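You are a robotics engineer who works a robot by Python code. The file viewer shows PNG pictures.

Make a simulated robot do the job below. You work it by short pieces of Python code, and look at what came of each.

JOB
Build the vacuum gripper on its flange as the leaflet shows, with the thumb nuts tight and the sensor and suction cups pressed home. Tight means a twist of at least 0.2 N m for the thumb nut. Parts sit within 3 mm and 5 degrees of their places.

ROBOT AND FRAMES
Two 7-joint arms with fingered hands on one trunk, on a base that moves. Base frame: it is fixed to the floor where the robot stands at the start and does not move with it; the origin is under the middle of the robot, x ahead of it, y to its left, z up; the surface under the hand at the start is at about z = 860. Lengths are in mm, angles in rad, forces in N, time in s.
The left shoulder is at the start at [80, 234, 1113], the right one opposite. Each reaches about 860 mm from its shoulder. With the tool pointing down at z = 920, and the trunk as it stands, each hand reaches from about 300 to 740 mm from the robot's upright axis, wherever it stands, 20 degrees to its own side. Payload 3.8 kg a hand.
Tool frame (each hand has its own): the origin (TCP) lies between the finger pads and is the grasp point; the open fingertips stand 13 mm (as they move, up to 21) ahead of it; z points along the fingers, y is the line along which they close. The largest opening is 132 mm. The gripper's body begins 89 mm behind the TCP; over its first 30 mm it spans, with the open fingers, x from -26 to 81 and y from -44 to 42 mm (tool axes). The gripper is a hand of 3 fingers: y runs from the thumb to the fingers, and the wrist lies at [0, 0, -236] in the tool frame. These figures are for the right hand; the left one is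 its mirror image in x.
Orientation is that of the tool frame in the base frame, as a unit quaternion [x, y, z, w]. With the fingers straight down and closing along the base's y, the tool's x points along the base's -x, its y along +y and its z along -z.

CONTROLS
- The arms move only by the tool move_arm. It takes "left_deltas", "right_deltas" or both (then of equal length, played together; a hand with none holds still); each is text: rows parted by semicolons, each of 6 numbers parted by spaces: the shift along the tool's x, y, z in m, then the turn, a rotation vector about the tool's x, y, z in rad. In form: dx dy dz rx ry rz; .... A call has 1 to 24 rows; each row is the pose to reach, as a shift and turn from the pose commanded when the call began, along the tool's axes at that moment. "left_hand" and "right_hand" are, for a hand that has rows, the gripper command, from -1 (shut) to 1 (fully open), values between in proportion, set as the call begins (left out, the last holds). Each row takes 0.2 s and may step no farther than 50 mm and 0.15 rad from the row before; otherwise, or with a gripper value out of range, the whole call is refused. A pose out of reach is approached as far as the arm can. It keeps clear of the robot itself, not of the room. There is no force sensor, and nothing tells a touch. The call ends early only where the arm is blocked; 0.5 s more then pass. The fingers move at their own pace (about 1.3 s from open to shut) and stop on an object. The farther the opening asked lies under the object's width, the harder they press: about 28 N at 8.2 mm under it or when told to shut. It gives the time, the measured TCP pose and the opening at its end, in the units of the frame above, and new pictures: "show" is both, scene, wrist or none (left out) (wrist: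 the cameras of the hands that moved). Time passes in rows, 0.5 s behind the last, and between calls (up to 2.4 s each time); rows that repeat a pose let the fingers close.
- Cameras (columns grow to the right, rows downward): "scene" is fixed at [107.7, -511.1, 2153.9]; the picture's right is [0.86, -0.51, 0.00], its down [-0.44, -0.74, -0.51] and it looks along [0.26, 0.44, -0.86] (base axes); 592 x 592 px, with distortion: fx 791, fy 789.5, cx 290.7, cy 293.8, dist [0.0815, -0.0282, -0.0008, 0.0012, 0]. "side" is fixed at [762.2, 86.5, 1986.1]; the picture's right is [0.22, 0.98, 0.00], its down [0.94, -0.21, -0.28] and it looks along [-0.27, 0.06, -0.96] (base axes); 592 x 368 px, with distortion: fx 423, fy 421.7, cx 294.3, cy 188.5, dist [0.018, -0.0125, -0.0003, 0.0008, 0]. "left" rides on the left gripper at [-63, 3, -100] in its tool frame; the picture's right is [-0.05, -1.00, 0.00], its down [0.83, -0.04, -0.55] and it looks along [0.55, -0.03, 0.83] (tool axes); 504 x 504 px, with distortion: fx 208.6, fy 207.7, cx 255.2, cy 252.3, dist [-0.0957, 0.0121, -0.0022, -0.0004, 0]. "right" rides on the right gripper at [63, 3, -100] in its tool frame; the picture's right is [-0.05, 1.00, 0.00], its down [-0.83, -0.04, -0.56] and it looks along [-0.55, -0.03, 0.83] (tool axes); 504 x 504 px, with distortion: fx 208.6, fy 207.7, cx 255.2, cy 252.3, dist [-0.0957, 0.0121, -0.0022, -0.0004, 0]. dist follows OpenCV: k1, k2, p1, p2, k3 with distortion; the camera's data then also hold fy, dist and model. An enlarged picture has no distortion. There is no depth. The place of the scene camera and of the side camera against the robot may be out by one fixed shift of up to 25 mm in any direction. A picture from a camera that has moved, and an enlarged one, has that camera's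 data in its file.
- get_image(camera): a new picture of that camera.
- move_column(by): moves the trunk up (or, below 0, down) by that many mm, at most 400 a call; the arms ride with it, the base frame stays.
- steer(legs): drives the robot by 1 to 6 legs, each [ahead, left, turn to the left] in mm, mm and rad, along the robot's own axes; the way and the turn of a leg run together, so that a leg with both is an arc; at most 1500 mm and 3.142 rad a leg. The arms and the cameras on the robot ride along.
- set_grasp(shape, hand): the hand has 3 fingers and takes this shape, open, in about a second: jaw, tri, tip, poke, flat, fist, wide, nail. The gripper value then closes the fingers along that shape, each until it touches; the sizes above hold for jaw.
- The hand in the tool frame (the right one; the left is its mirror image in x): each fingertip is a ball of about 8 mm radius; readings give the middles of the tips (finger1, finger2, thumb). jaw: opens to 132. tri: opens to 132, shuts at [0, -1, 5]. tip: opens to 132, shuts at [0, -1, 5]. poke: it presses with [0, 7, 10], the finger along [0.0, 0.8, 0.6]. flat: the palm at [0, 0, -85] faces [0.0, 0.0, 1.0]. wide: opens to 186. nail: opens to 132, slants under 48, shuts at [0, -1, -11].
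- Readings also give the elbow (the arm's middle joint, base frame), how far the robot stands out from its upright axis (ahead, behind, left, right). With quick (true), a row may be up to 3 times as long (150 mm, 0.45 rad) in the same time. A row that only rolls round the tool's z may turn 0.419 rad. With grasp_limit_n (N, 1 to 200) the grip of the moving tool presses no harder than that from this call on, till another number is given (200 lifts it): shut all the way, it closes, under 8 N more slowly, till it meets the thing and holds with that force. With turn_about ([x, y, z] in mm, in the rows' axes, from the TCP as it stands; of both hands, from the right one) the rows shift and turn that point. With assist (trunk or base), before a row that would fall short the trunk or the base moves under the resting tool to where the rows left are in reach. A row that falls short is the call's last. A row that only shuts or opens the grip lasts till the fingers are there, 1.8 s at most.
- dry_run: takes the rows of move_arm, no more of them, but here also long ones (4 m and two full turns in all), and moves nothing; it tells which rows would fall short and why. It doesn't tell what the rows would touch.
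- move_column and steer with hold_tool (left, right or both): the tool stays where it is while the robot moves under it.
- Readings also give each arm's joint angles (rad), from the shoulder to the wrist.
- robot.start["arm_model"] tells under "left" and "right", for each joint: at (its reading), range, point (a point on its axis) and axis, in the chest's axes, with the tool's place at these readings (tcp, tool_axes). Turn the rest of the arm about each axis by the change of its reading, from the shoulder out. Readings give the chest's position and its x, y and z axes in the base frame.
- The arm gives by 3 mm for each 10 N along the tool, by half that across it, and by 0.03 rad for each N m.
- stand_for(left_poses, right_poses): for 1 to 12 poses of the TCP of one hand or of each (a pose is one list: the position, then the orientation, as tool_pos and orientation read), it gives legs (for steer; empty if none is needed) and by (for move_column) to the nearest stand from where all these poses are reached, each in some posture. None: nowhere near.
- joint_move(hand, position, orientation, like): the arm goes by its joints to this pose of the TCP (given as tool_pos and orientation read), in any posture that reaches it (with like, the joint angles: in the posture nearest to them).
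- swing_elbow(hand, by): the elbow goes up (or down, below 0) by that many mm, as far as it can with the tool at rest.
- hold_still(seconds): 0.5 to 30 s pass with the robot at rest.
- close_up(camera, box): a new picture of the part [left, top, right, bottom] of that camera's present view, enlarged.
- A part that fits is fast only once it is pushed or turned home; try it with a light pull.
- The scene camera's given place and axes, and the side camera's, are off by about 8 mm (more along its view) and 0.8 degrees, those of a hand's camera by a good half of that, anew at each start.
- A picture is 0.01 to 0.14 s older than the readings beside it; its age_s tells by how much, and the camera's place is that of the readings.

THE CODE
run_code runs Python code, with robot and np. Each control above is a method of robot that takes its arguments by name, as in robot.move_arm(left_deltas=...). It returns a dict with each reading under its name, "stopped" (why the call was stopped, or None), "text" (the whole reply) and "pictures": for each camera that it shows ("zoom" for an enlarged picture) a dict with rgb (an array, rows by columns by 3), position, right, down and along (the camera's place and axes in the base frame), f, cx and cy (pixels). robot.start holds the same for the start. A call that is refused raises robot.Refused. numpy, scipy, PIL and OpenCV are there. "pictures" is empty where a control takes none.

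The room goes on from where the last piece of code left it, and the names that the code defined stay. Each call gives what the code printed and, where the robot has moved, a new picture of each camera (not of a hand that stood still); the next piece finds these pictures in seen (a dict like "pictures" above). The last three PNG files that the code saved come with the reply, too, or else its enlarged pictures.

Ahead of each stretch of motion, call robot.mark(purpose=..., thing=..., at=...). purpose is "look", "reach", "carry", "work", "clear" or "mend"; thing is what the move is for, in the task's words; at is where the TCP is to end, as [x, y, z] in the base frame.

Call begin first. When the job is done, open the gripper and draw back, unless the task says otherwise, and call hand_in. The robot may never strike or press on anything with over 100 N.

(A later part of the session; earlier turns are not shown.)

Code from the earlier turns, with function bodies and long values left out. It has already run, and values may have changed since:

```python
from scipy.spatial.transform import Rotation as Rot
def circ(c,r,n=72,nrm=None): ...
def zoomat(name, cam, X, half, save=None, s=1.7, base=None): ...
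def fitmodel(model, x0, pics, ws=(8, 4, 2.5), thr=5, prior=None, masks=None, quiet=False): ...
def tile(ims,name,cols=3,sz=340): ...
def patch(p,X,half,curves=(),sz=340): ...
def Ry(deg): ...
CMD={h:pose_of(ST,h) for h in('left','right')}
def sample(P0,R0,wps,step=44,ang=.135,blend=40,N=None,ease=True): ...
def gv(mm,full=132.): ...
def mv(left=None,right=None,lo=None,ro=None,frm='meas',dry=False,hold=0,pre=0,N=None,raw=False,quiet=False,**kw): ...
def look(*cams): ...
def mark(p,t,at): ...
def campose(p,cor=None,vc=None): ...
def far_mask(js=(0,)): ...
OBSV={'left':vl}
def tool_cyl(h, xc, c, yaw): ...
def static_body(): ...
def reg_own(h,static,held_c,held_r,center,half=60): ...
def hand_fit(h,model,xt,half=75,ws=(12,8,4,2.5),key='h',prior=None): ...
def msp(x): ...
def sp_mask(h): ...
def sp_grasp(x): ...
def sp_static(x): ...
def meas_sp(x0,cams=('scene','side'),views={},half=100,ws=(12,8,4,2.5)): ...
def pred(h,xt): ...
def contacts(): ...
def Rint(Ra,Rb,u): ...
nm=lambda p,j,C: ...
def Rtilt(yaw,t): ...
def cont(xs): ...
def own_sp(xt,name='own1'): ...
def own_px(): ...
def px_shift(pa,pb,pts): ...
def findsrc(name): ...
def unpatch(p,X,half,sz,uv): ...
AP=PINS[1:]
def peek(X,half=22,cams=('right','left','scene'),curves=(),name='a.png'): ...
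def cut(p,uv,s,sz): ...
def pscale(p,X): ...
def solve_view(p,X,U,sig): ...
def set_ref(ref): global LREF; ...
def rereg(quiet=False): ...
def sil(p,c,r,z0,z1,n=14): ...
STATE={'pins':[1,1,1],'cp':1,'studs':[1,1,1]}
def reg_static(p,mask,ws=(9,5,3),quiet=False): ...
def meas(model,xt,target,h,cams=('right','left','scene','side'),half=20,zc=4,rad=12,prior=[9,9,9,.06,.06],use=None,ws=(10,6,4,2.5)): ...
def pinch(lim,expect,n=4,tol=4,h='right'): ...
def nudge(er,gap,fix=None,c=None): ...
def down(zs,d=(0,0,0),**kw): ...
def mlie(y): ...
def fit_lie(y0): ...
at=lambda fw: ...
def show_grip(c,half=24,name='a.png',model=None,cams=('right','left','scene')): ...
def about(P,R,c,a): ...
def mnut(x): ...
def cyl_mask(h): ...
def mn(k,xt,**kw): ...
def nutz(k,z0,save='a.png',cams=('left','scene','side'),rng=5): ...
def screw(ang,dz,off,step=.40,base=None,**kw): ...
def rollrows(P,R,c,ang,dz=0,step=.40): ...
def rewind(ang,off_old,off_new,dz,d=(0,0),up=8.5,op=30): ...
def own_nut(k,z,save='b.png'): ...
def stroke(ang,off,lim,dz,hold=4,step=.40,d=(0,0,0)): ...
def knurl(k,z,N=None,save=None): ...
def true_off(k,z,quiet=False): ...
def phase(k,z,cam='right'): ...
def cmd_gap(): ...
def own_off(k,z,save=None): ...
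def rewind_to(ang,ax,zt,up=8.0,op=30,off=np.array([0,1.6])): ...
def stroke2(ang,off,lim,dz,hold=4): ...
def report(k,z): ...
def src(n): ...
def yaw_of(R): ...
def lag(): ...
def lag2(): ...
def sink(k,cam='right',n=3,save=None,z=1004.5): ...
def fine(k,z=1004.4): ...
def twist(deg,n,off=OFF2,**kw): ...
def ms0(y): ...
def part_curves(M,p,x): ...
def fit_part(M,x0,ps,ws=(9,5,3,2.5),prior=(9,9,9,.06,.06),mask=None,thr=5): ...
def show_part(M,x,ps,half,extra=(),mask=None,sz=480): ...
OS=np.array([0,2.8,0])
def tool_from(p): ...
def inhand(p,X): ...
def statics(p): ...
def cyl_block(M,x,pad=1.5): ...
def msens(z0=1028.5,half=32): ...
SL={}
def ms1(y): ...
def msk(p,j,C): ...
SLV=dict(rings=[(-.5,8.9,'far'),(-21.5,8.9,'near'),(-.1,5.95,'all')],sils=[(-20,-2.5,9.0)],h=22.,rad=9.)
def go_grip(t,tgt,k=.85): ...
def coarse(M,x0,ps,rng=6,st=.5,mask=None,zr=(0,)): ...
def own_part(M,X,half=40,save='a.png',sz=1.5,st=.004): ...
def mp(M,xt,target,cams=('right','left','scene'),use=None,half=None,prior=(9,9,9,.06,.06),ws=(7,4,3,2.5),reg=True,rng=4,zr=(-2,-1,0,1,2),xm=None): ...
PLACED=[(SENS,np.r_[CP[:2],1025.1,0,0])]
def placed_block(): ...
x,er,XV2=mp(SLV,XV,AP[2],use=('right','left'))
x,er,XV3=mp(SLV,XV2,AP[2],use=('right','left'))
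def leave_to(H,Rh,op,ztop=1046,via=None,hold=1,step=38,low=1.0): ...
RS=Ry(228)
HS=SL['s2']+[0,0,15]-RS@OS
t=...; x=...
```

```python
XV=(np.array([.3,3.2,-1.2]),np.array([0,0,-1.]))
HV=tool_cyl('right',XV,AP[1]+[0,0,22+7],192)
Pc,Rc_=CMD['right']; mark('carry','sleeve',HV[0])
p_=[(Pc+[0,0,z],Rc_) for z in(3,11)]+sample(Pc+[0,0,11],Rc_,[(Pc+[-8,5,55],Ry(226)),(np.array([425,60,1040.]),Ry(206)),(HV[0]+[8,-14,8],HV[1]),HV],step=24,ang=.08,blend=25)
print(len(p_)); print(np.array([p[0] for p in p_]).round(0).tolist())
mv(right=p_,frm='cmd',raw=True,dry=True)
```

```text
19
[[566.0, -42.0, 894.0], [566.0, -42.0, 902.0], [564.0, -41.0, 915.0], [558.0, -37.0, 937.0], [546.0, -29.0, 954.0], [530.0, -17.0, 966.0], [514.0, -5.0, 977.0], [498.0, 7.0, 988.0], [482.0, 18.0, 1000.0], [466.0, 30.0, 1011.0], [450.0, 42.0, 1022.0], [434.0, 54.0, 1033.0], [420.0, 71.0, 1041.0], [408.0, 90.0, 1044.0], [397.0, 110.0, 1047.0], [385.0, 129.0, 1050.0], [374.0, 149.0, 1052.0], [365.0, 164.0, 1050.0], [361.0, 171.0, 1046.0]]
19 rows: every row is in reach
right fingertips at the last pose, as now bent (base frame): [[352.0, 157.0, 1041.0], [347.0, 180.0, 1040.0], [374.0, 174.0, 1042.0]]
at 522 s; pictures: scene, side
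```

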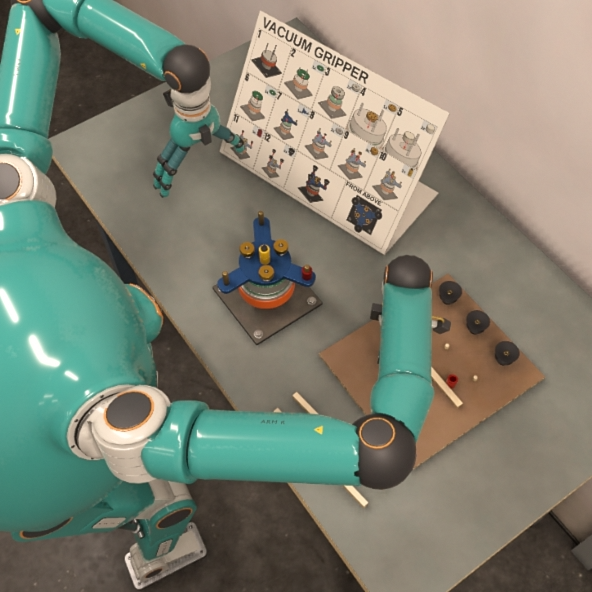

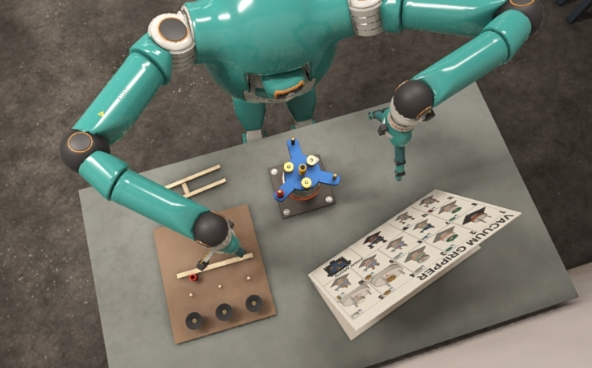

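```python
mv(right=p_,frm='cmd',raw=True)
x,er,XV2=mp(SLV,XV,AP[1],use=('right','left'))
```

```text
right [ 362.2  172.  1046.8] yaw 191.93 tilt [-0.27  0.22] open 8.3 jaw q [ 2.44  0.84 -1.38  2.05 -1.02  1.46  1.51]
t 526.4 stopped None
  left view: n 10 shift [-0.1  0.2] res 0.32
  own view: n 192 [ 0.62 -0.55 -0.56] [-0.02  0.07  0.05]
   n [70, 29] med 0.66 [ 359.17  170.13 1047.81] tilt [-1.   0.1]
bottom - target [ 0.85 -0.64  7.88]
at 526 s; pictures: scene, right, side, a.png
```

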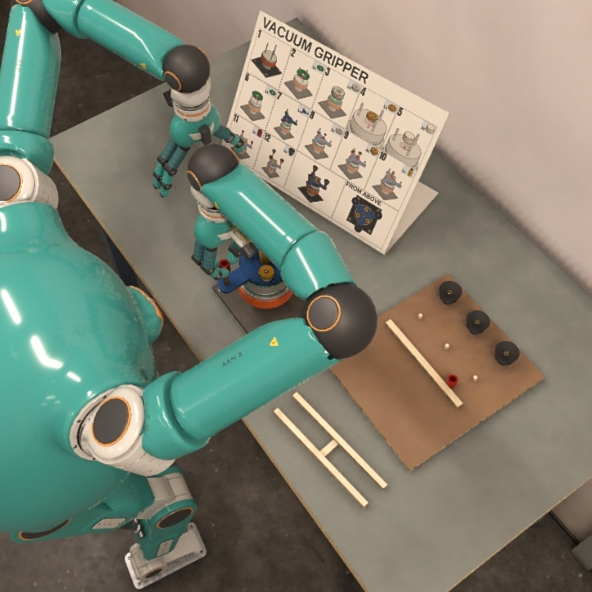

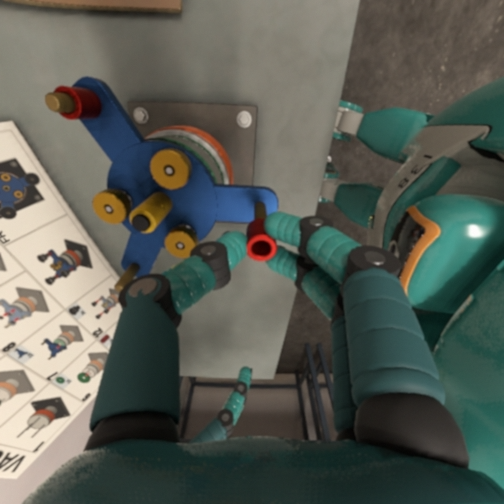

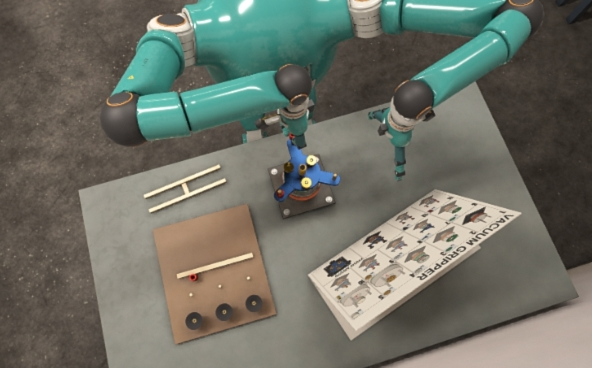

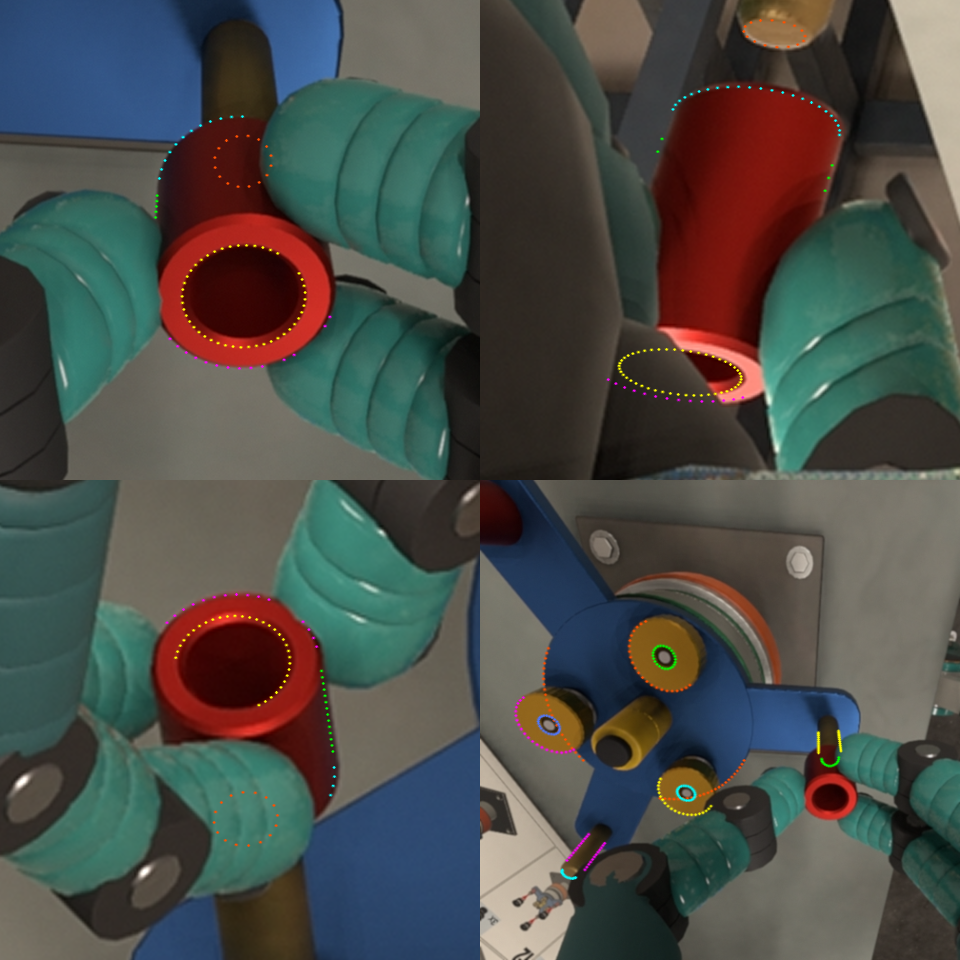

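```python
print(cmd_gap().round(1))
mark('carry','sleeve',CMD['right'][0]-[0,0,39])
down([3,6,8.5,11.5,16,24,32,37,39.3],d=(-.8,.5,0))
x,er,XV3=mp(SLV,XV2,AP[1],use=('right','left')); print(cmd_gap().round(1),XV3[0].round(1),XV2[0].round(1))
```

```text
[-0.2 -0.7 -1. ]
right [ 363.6  172.4 1010.8] yaw 192.02 tilt [0.02 0.57] open 7.4 jaw q [ 2.38  0.82 -1.44  2.1  -1.11  1.38  1.54]
t 528.6 stopped None
  tips [[12.2, 9.1, 3.5], [-12.0, 8.9, 3.9], [-0.3, -8.1, 2.6]]
  left view: n 7 shift [-0.4  0.9] res 0.27
  own view: n 139 [-0.16 -0.31  0.47] [-0.17  0.08  0.09]
   n [11, 11] med 0.32 [ 359.76  170.09 1014.16] tilt [2.  1.9]
bottom - target [  0.73   0.47 -25.75]
[-2.4 -1.1 -3.8] [ 1.4  4.2 -3.4] [ 1.2  3.4 -1. ]
at 529 s; pictures: scene, right, side, a.png
```

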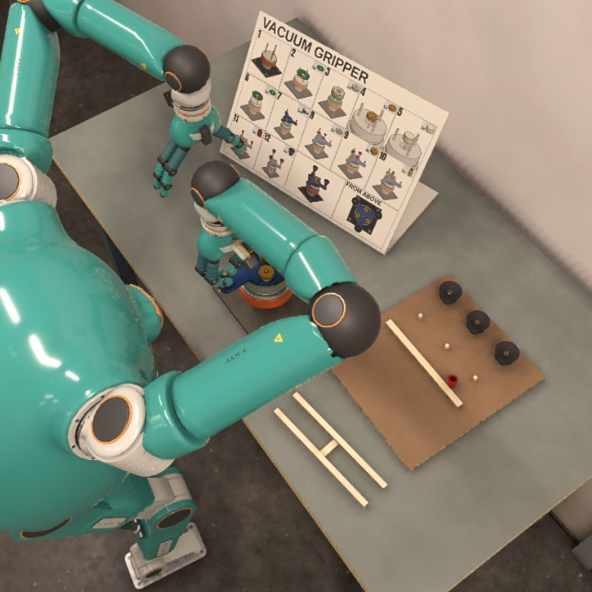

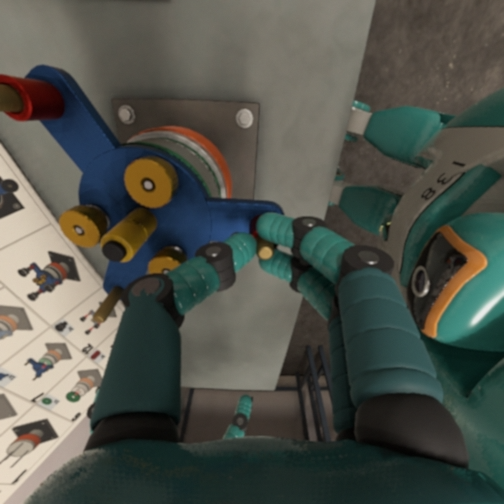

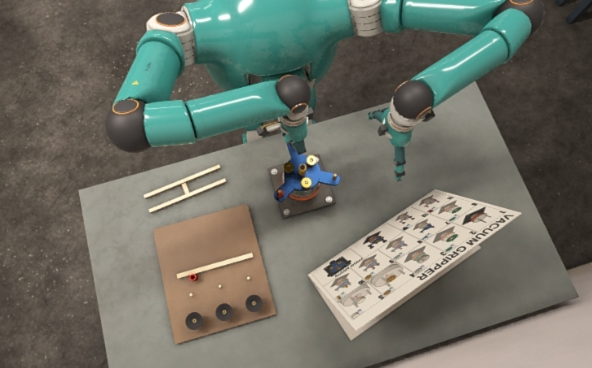

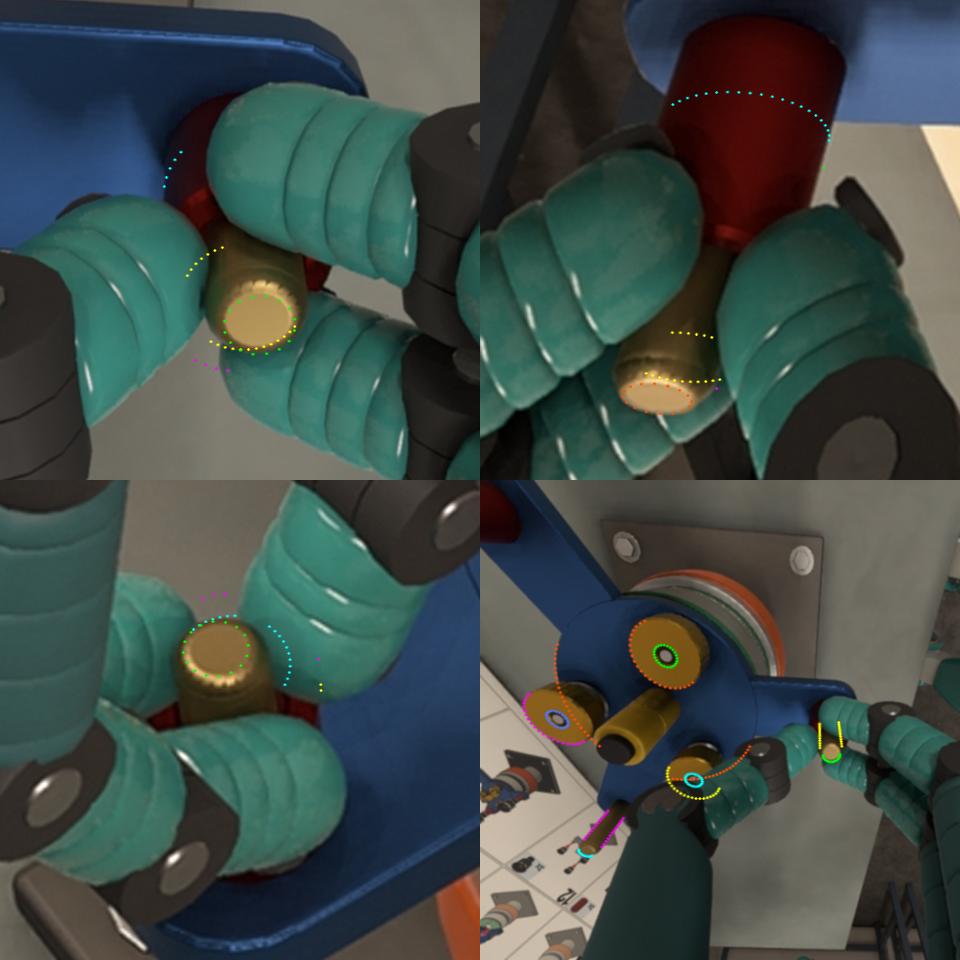

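```python
def leave_to(H,Rh,op,ztop=1046,via=None,hold=1,step=38,up=0):
    Pc,Rc_=CMD['right']; P0=Pc+[0,0,up]; P1=P0+[0,0,6]; P2=np.r_[Pc[:2],ztop-6]
    w=[(np.r_[Pc[:2],ztop],Rc_)]+(via or [])+[(H+[-4,8,50],Rh),(H+[0,0,8],Rh)]
    p_=[(P0,Rc_)]*hold+[(P1,Rc_),((P1+P2)/2,Rc_)]+sample((P1+P2)/2,Rc_,w,step=step,blend=14,ease=False)+[(H,Rh)]
    print(len(p_)); print(np.array([np.r_[p[0],yaw_of(p[1])] for p in p_]).round(0).tolist())
    return mv(right=p_,frm='cmd',raw=True,ro=gv(op))
RS=Ry(228); HS=SL['s3']+[0,0,16]-RS@OS
mark('reach','sleeve',HS)
leave_to(HS,RS,27,ztop=1052,via=[(np.array([420,70,1050.]),Ry(203))],up=3.5)
STATE['pins']=[1,0,0]; PLACED.append((SLV,np.r_[AP[1][:2],1007.2,0,0]))
x,t=own_part(SLV,SL['s3'],half=36,sz=.6)
look('scene'); rereg(); ims=[]
for k in(1,2):
    ps=[zoomat('v'+c,c,np.r_[AP[k][:2],1000],30) for c in('left','scene')]; ps[0]['view']=OBSV['left']
    xx=fit_part(SLV,np.r_[AP[k][:2],1007.2,0,0],ps,ws=(8,4,2.5)); ims+=show_part(SLV,xx,ps,24,sz=400)
tile(ims,'b.png',4,400)
```

```text
17
[[361.0, 172.0, 1010.0, 192.0], [361.0, 172.0, 1016.0, 192.0], [361.0, 172.0, 1031.0, 192.0], [371.0, 155.0, 1052.0, 194.0], [389.0, 123.0, 1051.0, 197.0], [408.0, 91.0, 1050.0, 201.0], [428.0, 62.0, 1046.0, 204.0], [453.0, 37.0, 1035.0, 207.0], [478.0, 12.0, 1024.0, 210.0], [503.0, -12.0, 1013.0, 213.0], [527.0, -37.0, 1002.0, 216.0], [552.0, -62.0, 990.0, 219.0], [577.0, -86.0, 979.0, 222.0], [602.0, -111.0, 968.0, 225.0], [624.0, -134.0, 952.0, 228.0], [628.0, -141.0, 916.0, 228.0], [628.0, -141.0, 908.0, 228.0]]
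right [ 628.7 -141.6  907.9] yaw 228.31 tilt [ 0. -0.] open 27.2 jaw q [ 1.86  1.21 -1.46  1.35 -1.39  1.46 -0.3 ]
t 532.3 stopped None
   n [103] med 0.26 [ 627.38 -143.11  892.17] tilt [0.2 0.5]
   in hand [ 0.21  3.17 15.64]
  left view: n 23 shift [ 0.4 -0.5] res 0.34
   n [98, 103] med 0.41 [ 358.8   170.45 1006.48] tilt [ 0.3 -0.3]
   n [88, 105] med 0.28 [ 484.78  112.56 1006.56] tilt [ 0.4 -0.3]
at 532 s; pictures: scene, right, side, a.png, b.png
```

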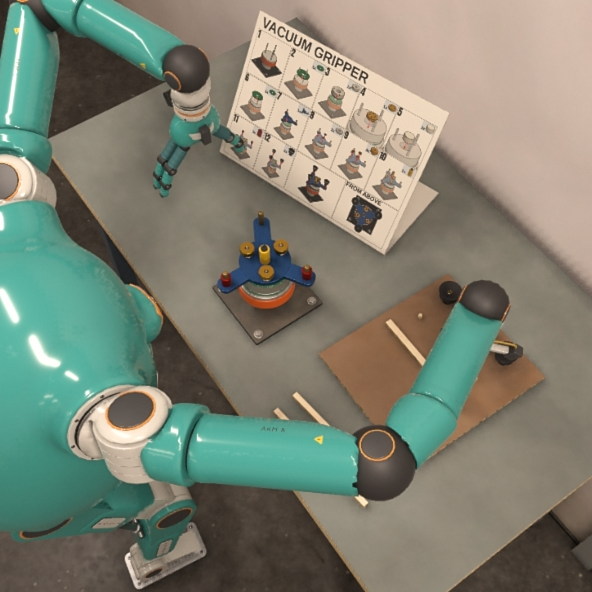

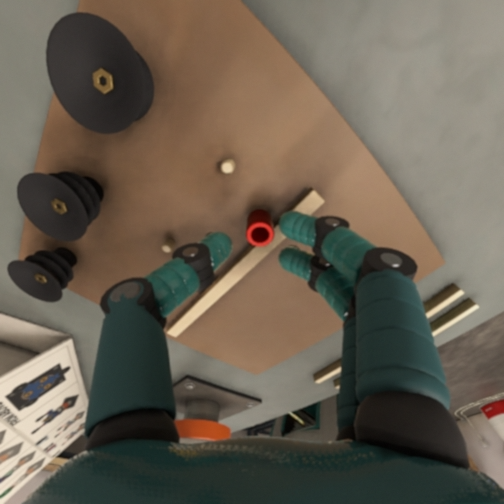

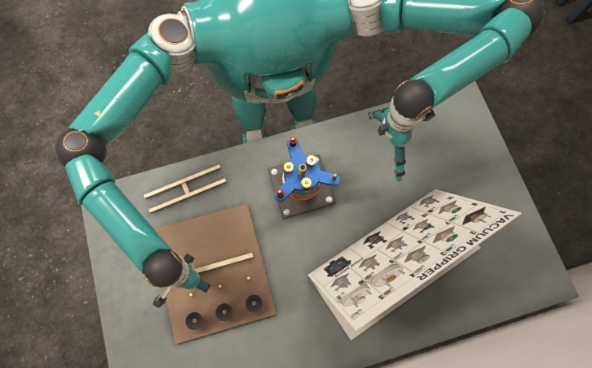

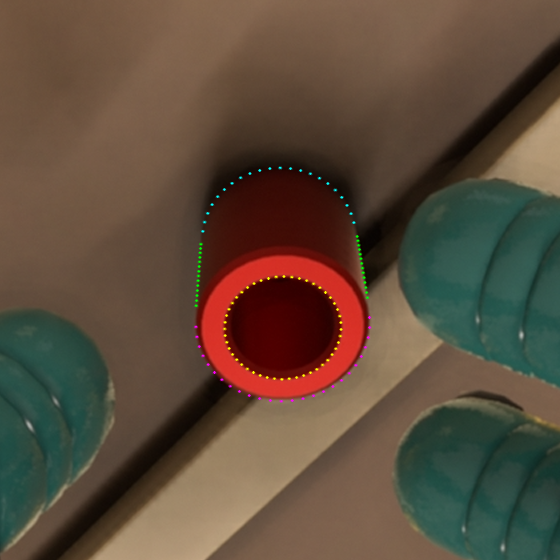

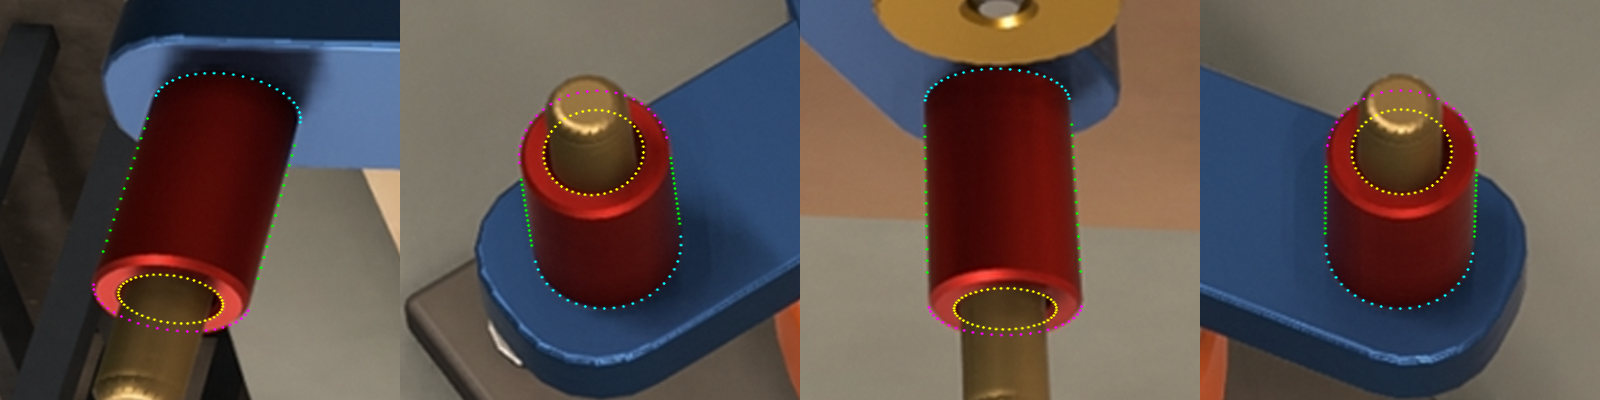

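```python
mark('reach','sleeve',HS-[0,0,15])
go_grip(t,[.1,2.8,.7])
x,t=own_part(SLV,SL['s3'],half=36,sz=1.0); print(cmd_gap().round(1))
CUPV=[zoomat('cu%d'%i,'right',np.r_[c,888],38) for i,c in enumerate([(720.9,-2.2),(726.3,-76.8),(732,-151.6)])]
tile([q['rgb'] for q in CUPV],'b.png',3,504)
if abs(t[0]-.1)<1.6 and abs(t[1]-2.8)<2:
    pinch(4.5,9,4); x,t=own_part(SLV,x[:3],half=36,st=.05)
```

```text
right [ 628.6 -142.4  892.6] yaw 228.16 tilt [ 0. -0.] open 27.2 jaw q [ 1.83  1.2  -1.47  1.36 -1.4   1.44 -0.29]
t 533.3 stopped None
   n [106] med 0.29 [ 626.73 -144.49  892.43] tilt [0.1 0.4]
   in hand [0.15 3.19 0.83]
[-0.3  1.6  0.3]
right [ 628.7 -142.2  892.5] yaw 228.16 tilt [ 0. -0.] open 9.4 jaw q [ 1.83  1.2  -1.47  1.36 -1.4   1.44 -0.29]
t 535.0 stopped None
  tips [[12.0, 14.3, 4.9], [-12.5, 15.6, 5.0], [0.6, -12.1, 3.6]]
   n [59] med 0.12 [ 626.49 -145.26  893.3 ] tilt [ 0.6 -1.1]
   in hand [ 0.6   4.1  -0.04]
at 535 s; pictures: scene, right, side, b.png, a.png
```

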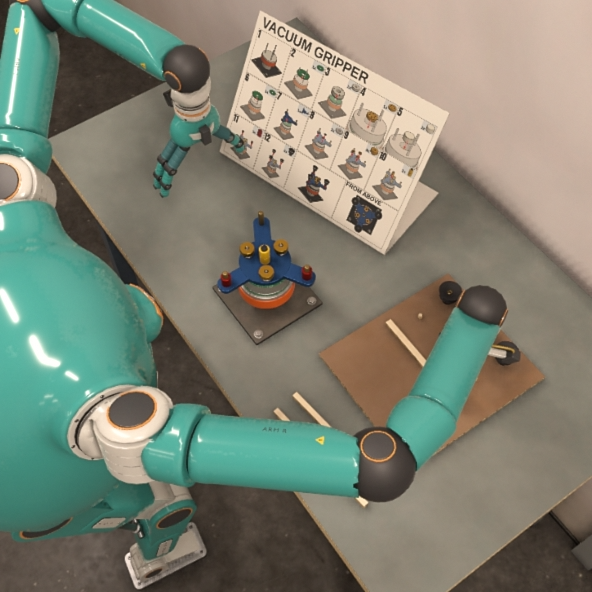

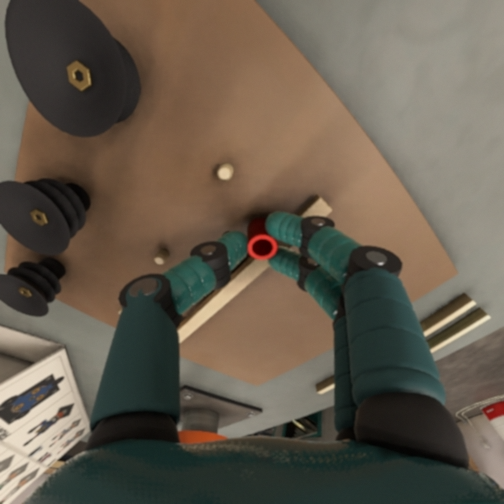

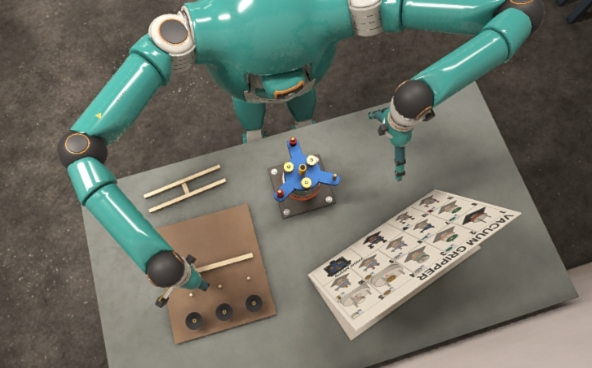

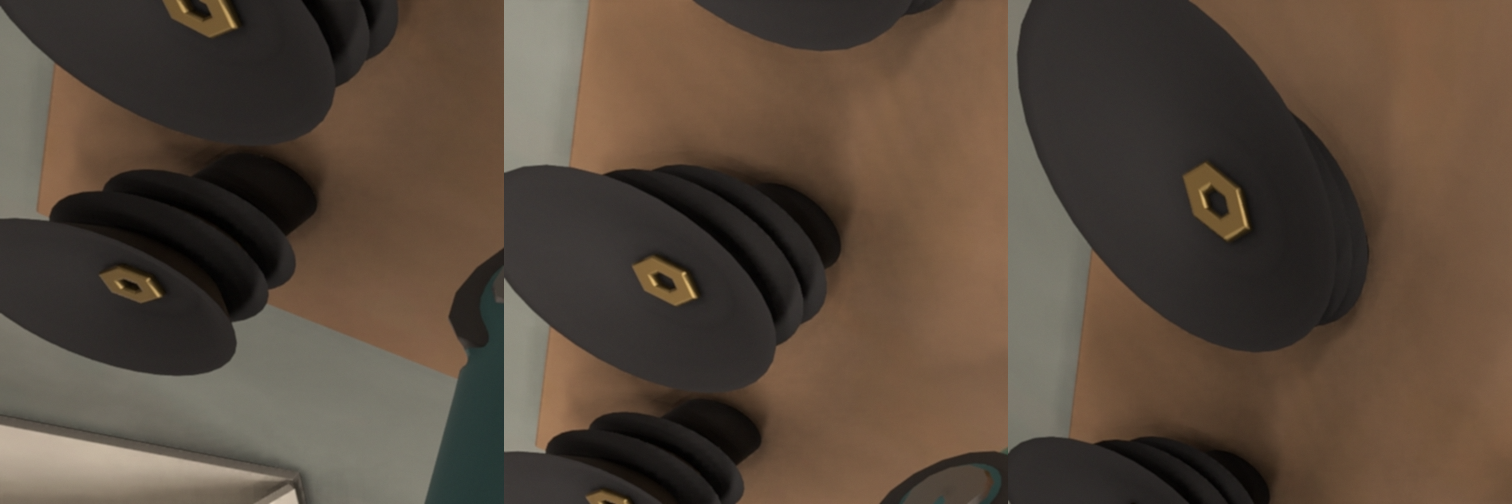

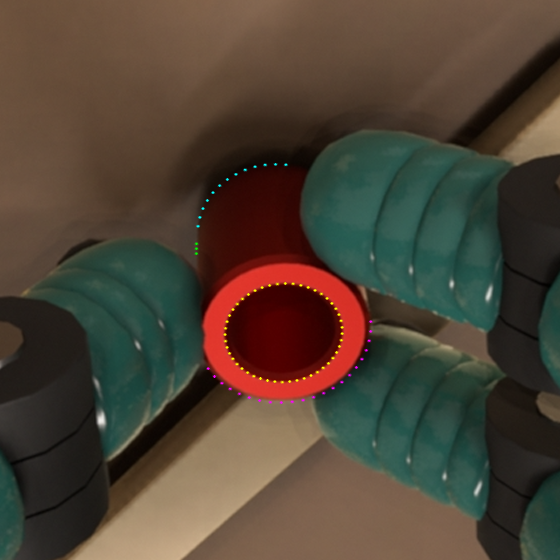

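```python
XV=(np.array([.1,3.6,.4]),np.array([0,0,-1.]))
HV=tool_cyl('right',XV,AP[0]+[0,0,22+7],205)
Pc,Rc_=CMD['right']; mark('carry','sleeve',HV[0])
p_=[(Pc+[0,0,z],Rc_) for z in(3,11)]+sample(Pc+[0,0,11],Rc_,[(Pc+[-4,10,55],Ry(227)),(np.array([545,80,1040.]),Ry(215)),(HV[0]+[7,-16,8],HV[1]),HV],step=24,ang=.08,blend=25)
print(len(p_)); print(np.array([p[0] for p in p_]).round(0).tolist())
mv(right=p_,frm='cmd',raw=True)
x,er,XV2=mp(SLV,XV,AP[0],use=('right','left'))
```

```text
23
[[628.0, -141.0, 896.0], [628.0, -141.0, 904.0], [627.0, -138.0, 918.0], [624.0, -131.0, 940.0], [617.0, -114.0, 956.0], [610.0, -93.0, 965.0], [602.0, -72.0, 974.0], [594.0, -52.0, 983.0], [586.0, -31.0, 992.0], [579.0, -10.0, 1001.0], [571.0, 11.0, 1010.0], [563.0, 31.0, 1019.0], [555.0, 52.0, 1028.0], [548.0, 73.0, 1036.0], [539.0, 95.0, 1041.0], [530.0, 117.0, 1044.0], [521.0, 139.0, 1046.0], [512.0, 161.0, 1048.0], [503.0, 183.0, 1050.0], [494.0, 205.0, 1052.0], [485.0, 227.0, 1054.0], [478.0, 244.0, 1051.0], [474.0, 252.0, 1047.0]]
right [ 473.3  251.4 1047.6] yaw 205.32 tilt [-0.23  0.28] open 10.5 jaw q [ 2.39  0.55 -1.42  1.46 -1.11  1.58  0.98]
t 540.1 stopped None
  left view: n 12 shift [ 0.2 -0.6] res 0.22
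  own view: n 180 [0.17 0.35 0.02] [ 0.13 -0.04  0.02]
   n [64, 75] med 0.4 [ 470.75  250.39 1048.19] tilt [ 0.3 -1.6]
bottom - target [ 0.15 -0.09  8.26]
at 540 s; pictures: scene, right, side, a.png
```

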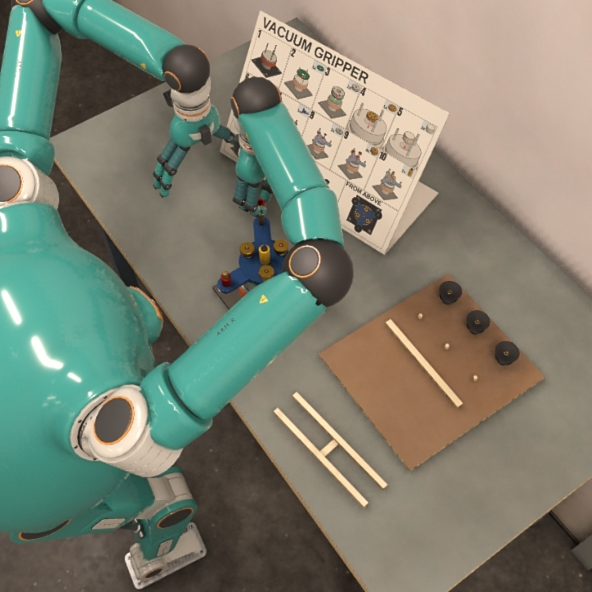

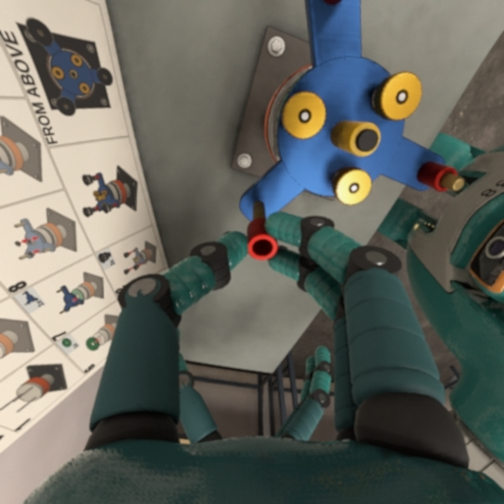

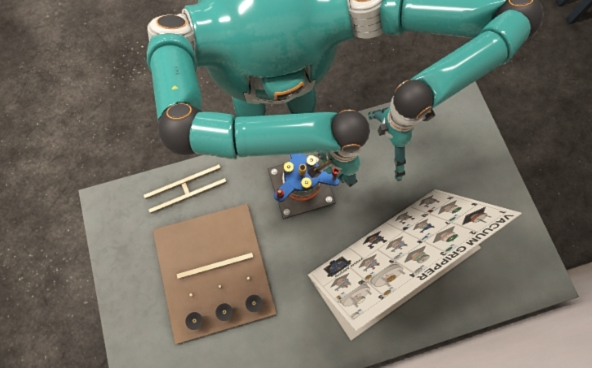

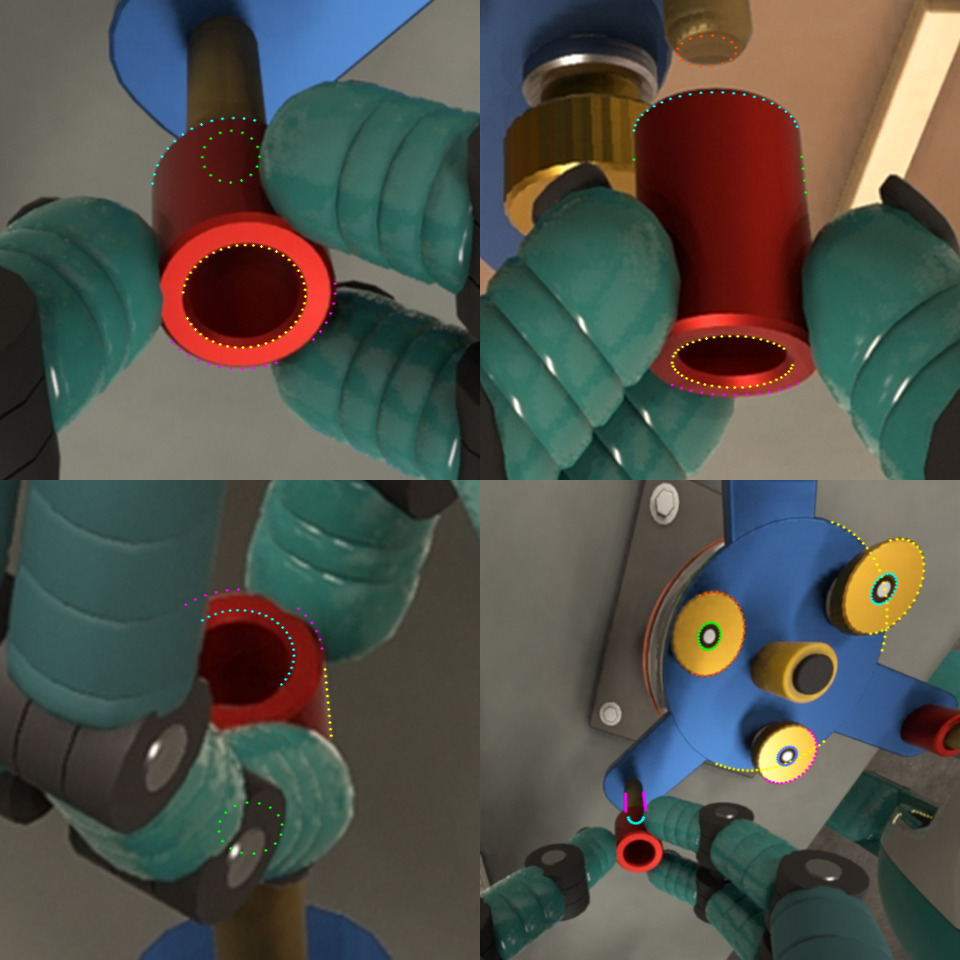

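```python
mark('carry','sleeve',CMD['right'][0]-[0,0,39])
down([3,6,8.5,11.5,16,24,32,37,39],d=(.2,0,0))
x,er,XV3=mp(SLV,XV2,AP[0],use=('right','left')); print(cmd_gap().round(1),XV3[0].round(1),XV2[0].round(1))
look(); CU=[np.array([720.9,-2.2,904.9]),np.array([726.3,-76.8,904.9]),np.array([732,-151.6,904.9])]
ims=[]
for c in CU[1:]:
    for k in('scene','side','left'):
        q=zoomat('c'+k,k,c-[0,0,17],36); q['view']=OBSV.get(k) if k=='left' else None
        im=patch(q,c-[0,0,17],32,[circ(c,21,40),circ(c-[0,0,34.9],9,24)],480); ims.append(np.clip((im/255.)**.6*255,0,255).astype(np.uint8))
tile(ims,'b.png',3,480)
```

```text
right [ 474.9  254.2 1012.7] yaw 205.32 tilt [-0.11  0.47] open 9.6 jaw q [ 2.33  0.54 -1.45  1.51 -1.16  1.51  1.01]
t 542.1 stopped None
  tips [[12.3, 10.2, 3.2], [-12.4, 11.2, 4.6], [0.1, -7.5, 1.6]]
  left view: n 14 shift [ 0.7 -0. ] res 0.21
  own view: n 165 [-0.46 -0.09  0.52] [ 0.05  0.23 -0.02]
   n [9, 13] med 0.19 [ 471.43  252.56 1011.76] tilt [ 1.1 -0.1]
bottom - target [  0.23   2.41 -28.17]
[-0.  -2.2 -3.9] [0.  3.8 0.9] [-0.2  2.7 -0.6]
at 542 s; pictures: scene, right, side, a.png, b.png
```

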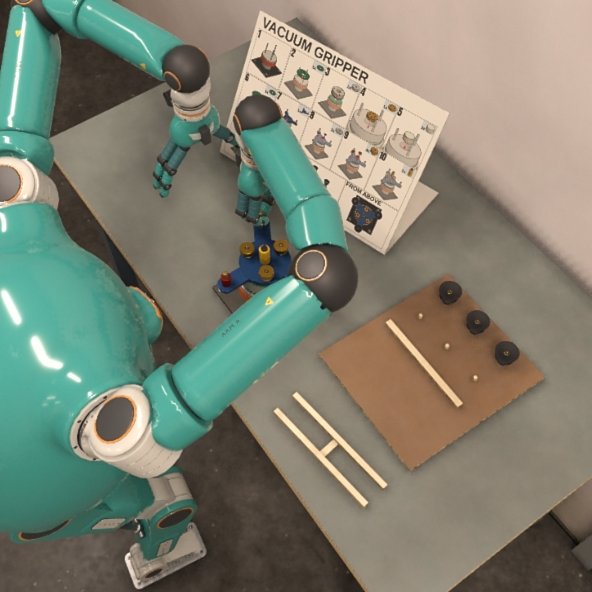

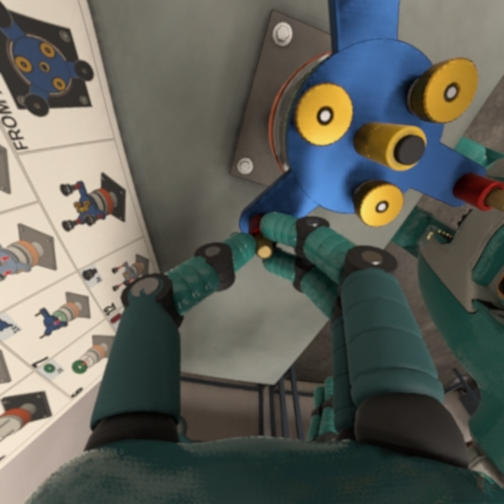

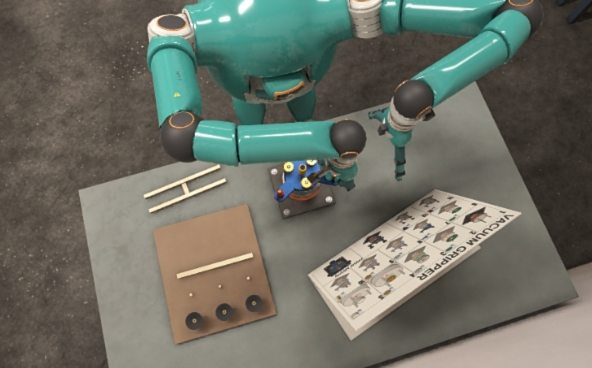

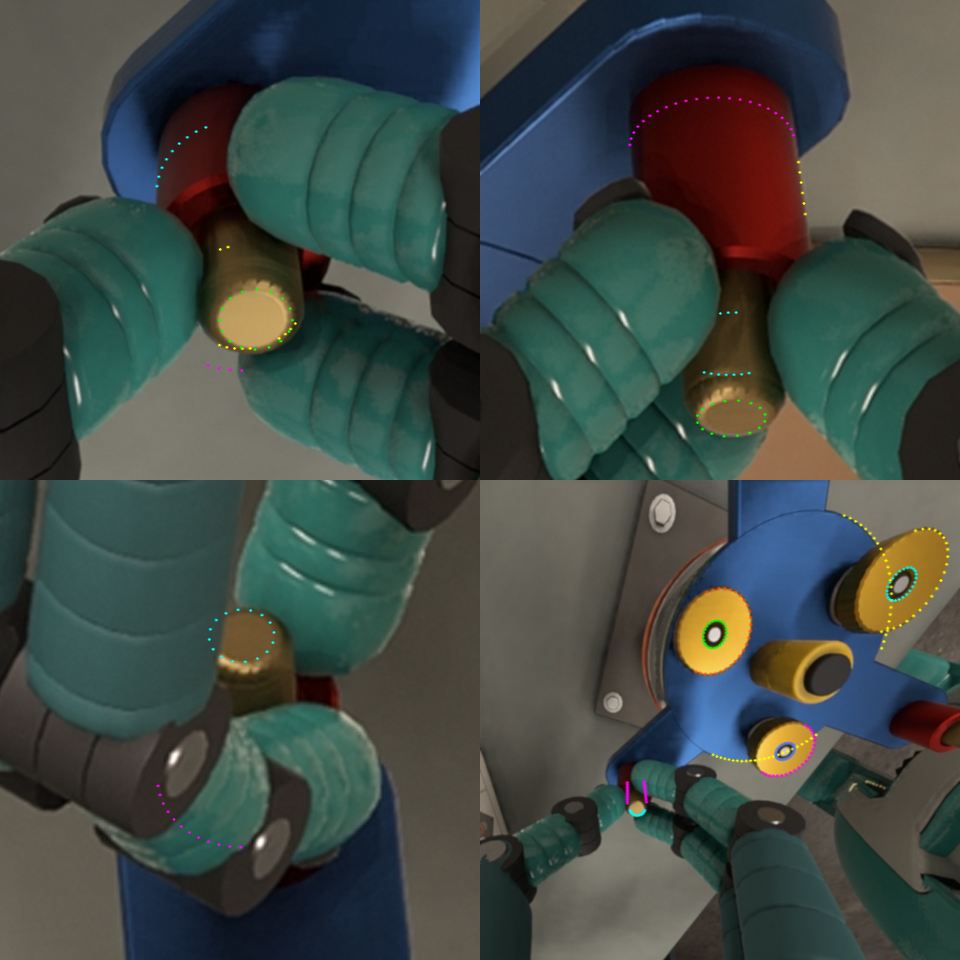

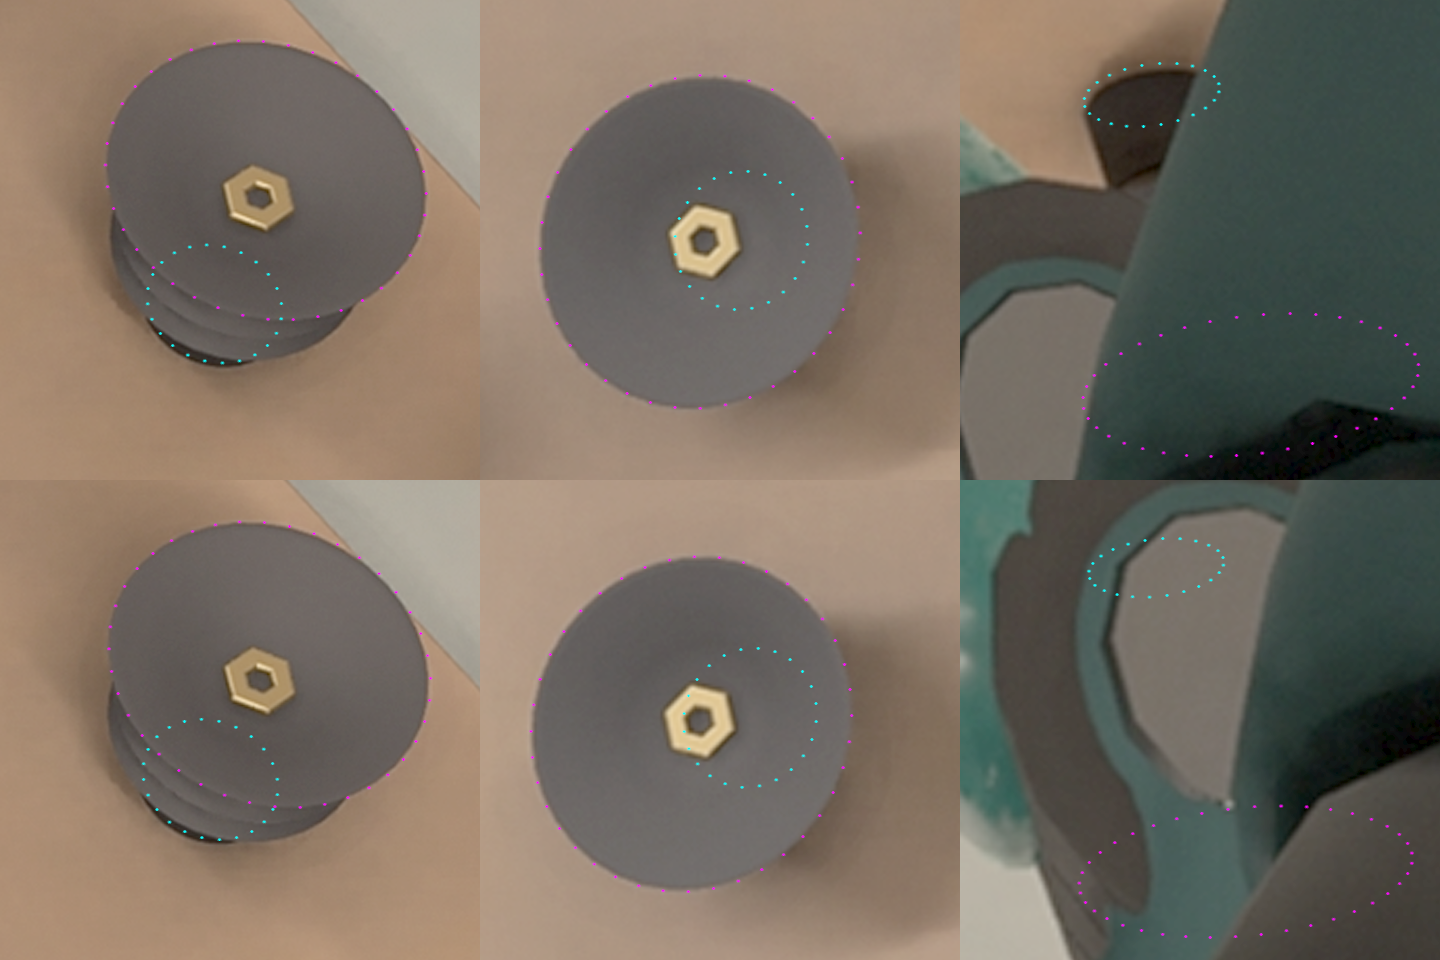

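```python
def mc(y,c):
    return [circ([c[0],c[1],y[0]],y[1],60),circ([c[0],c[1],y[2]],y[3],60),circ([c[0],c[1],y[4]],y[5],60),circ([c[0],c[1],870.3],y[6],40)]
ims=[]
for i in(0,1):
    q=dict(CUPV[i]); q['rgb']=np.clip((q['rgb']/255.)**.55*255,0,255).astype(np.uint8); q['view']=None; q.pop('_g',None)
    xx=fitmodel(lambda y:[circ([y[0],y[1],904.7],y[2],60)],[*CU[i][:2],21],[q],ws=(14,8,4,2.5),masks=far_mask(),prior=[3,3,.3]); print(xx.round(2))
    y0=[904.7,21,894,17,887,15,9.5]
    ims.append(patch(q,np.r_[xx[:2],888],34,mc(y0,xx),750))
tile(ims,'a.png',2,750)
```

```text
n 23 med 0.08 [721.12  -3.02  20.95]
   n 25 med 0.15 [726.77 -77.55  20.92]
at 542 s; pictures: a.png
```

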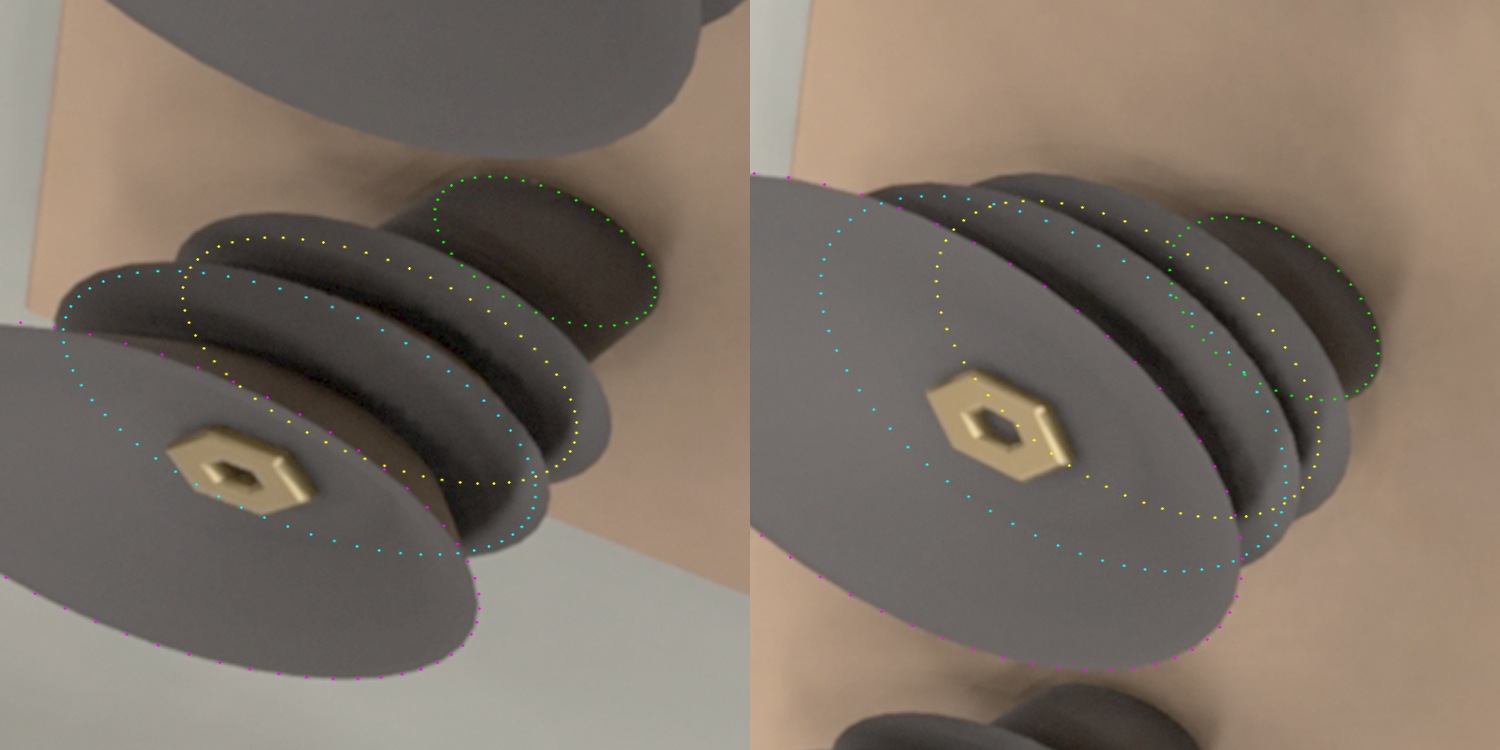

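```python
qs=[]
for i in(0,1):
    q=dict(CUPV[i]); q['rgb']=np.clip((q['rgb']/255.)**.55*255,0,255).astype(np.uint8); q['view']=None; q.pop('_g',None); qs.append(q)
cs=[np.array([721.12,-3.02]),np.array([726.77,-77.55])]; ims=[]
def mk(p,j,C):
    o,_=campose(p); d=(o-C)[:,:2]; n=(C-C.mean(0))[:,:2]; cs_=(d*n).sum(1)/np.linalg.norm(d,axis=1)/np.linalg.norm(n,axis=1); return cs_>-.15
for q,c in zip(qs,cs):
    m=lambda y:[circ([*c,y[0]],y[1],60),circ([*c,y[2]],y[3],60),circ([*c,870.2],y[4],40)]
    y=fitmodel(m,[893.5,17.8,886,16.3,9.5],[q],ws=(8,5,3),masks=mk,thr=3); print(y.round(2)); ims.append(patch(q,np.r_[c,888],34,m(y),600))
tile(ims,'a.png',2,600)
def q4(R): return list(Rot.from_matrix(R).as_quat().round(4))
for c in CU:
    for yw in(180,200,228,270):
        print(c[:2],yw,robot.stand_for(right_poses=[[*np.round(c+[0,0,-6],1)]+q4(Ry(yw)),[*np.round(c+[0,0,45],1)]+q4(Ry(yw))])['text'][:150].replace('\n',' | '))
```

```text
n 83 med 0.33 [893.56  17.77 885.64  16.78   9.78]
   n 80 med 0.19 [893.54  17.87 885.55  16.86   9.81]
[720.9  -2.2] 180 legs: [[75.0, 0.0, 0.0], [0.0, 0.0, 0.262]] | by: 0.0
[720.9  -2.2] 200 legs: [[75.0, 0.0, 0.0], [0.0, 0.0, 0.262]] | by: 0.0
[720.9  -2.2] 228 legs: [[75.0, 0.0, 0.0], [0.0, 0.0, 0.262]] | by: 0.0
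[720.9  -2.2] 270 legs: [[75.0, 0.0, 0.0], [0.0, 0.0, 0.262]] | by: 0.0
[726.3 -76.8] 180 legs: [[75.0, 0.0, 0.0], [0.0, 0.0, 0.262]] | by: 0.0
[726.3 -76.8] 200 legs: [[75.0, 0.0, 0.0], [0.0, 0.0, 0.262]] | by: 0.0
[726.3 -76.8] 228 legs: [[75.0, 0.0, 0.0], [0.0, 0.0, 0.262]] | by: 0.0
[726.3 -76.8] 270 legs: [[75.0, 0.0, 0.0], [0.0, 0.0, 0.262]] | by: 0.0
[ 732.  -151.6] 180 legs: [[75.0, -75.0, 0.0], [0.0, 0.0, 0.262]] | by: 0.0
[ 732.  -151.6] 200 legs: [[75.0, -75.0, 0.0], [0.0, 0.0, 0.262]] | by: 0.0
[ 732.  -151.6] 228 legs: [[75.0, -75.0, 0.0], [0.0, 0.0, 0.262]] | by: 0.0
[ 732.  -151.6] 270 legs: [[75.0, -75.0, 0.0], [0.0, 0.0, 0.262]] | by: 0.0
at 542 s; pictures: scene, side, a.png
```

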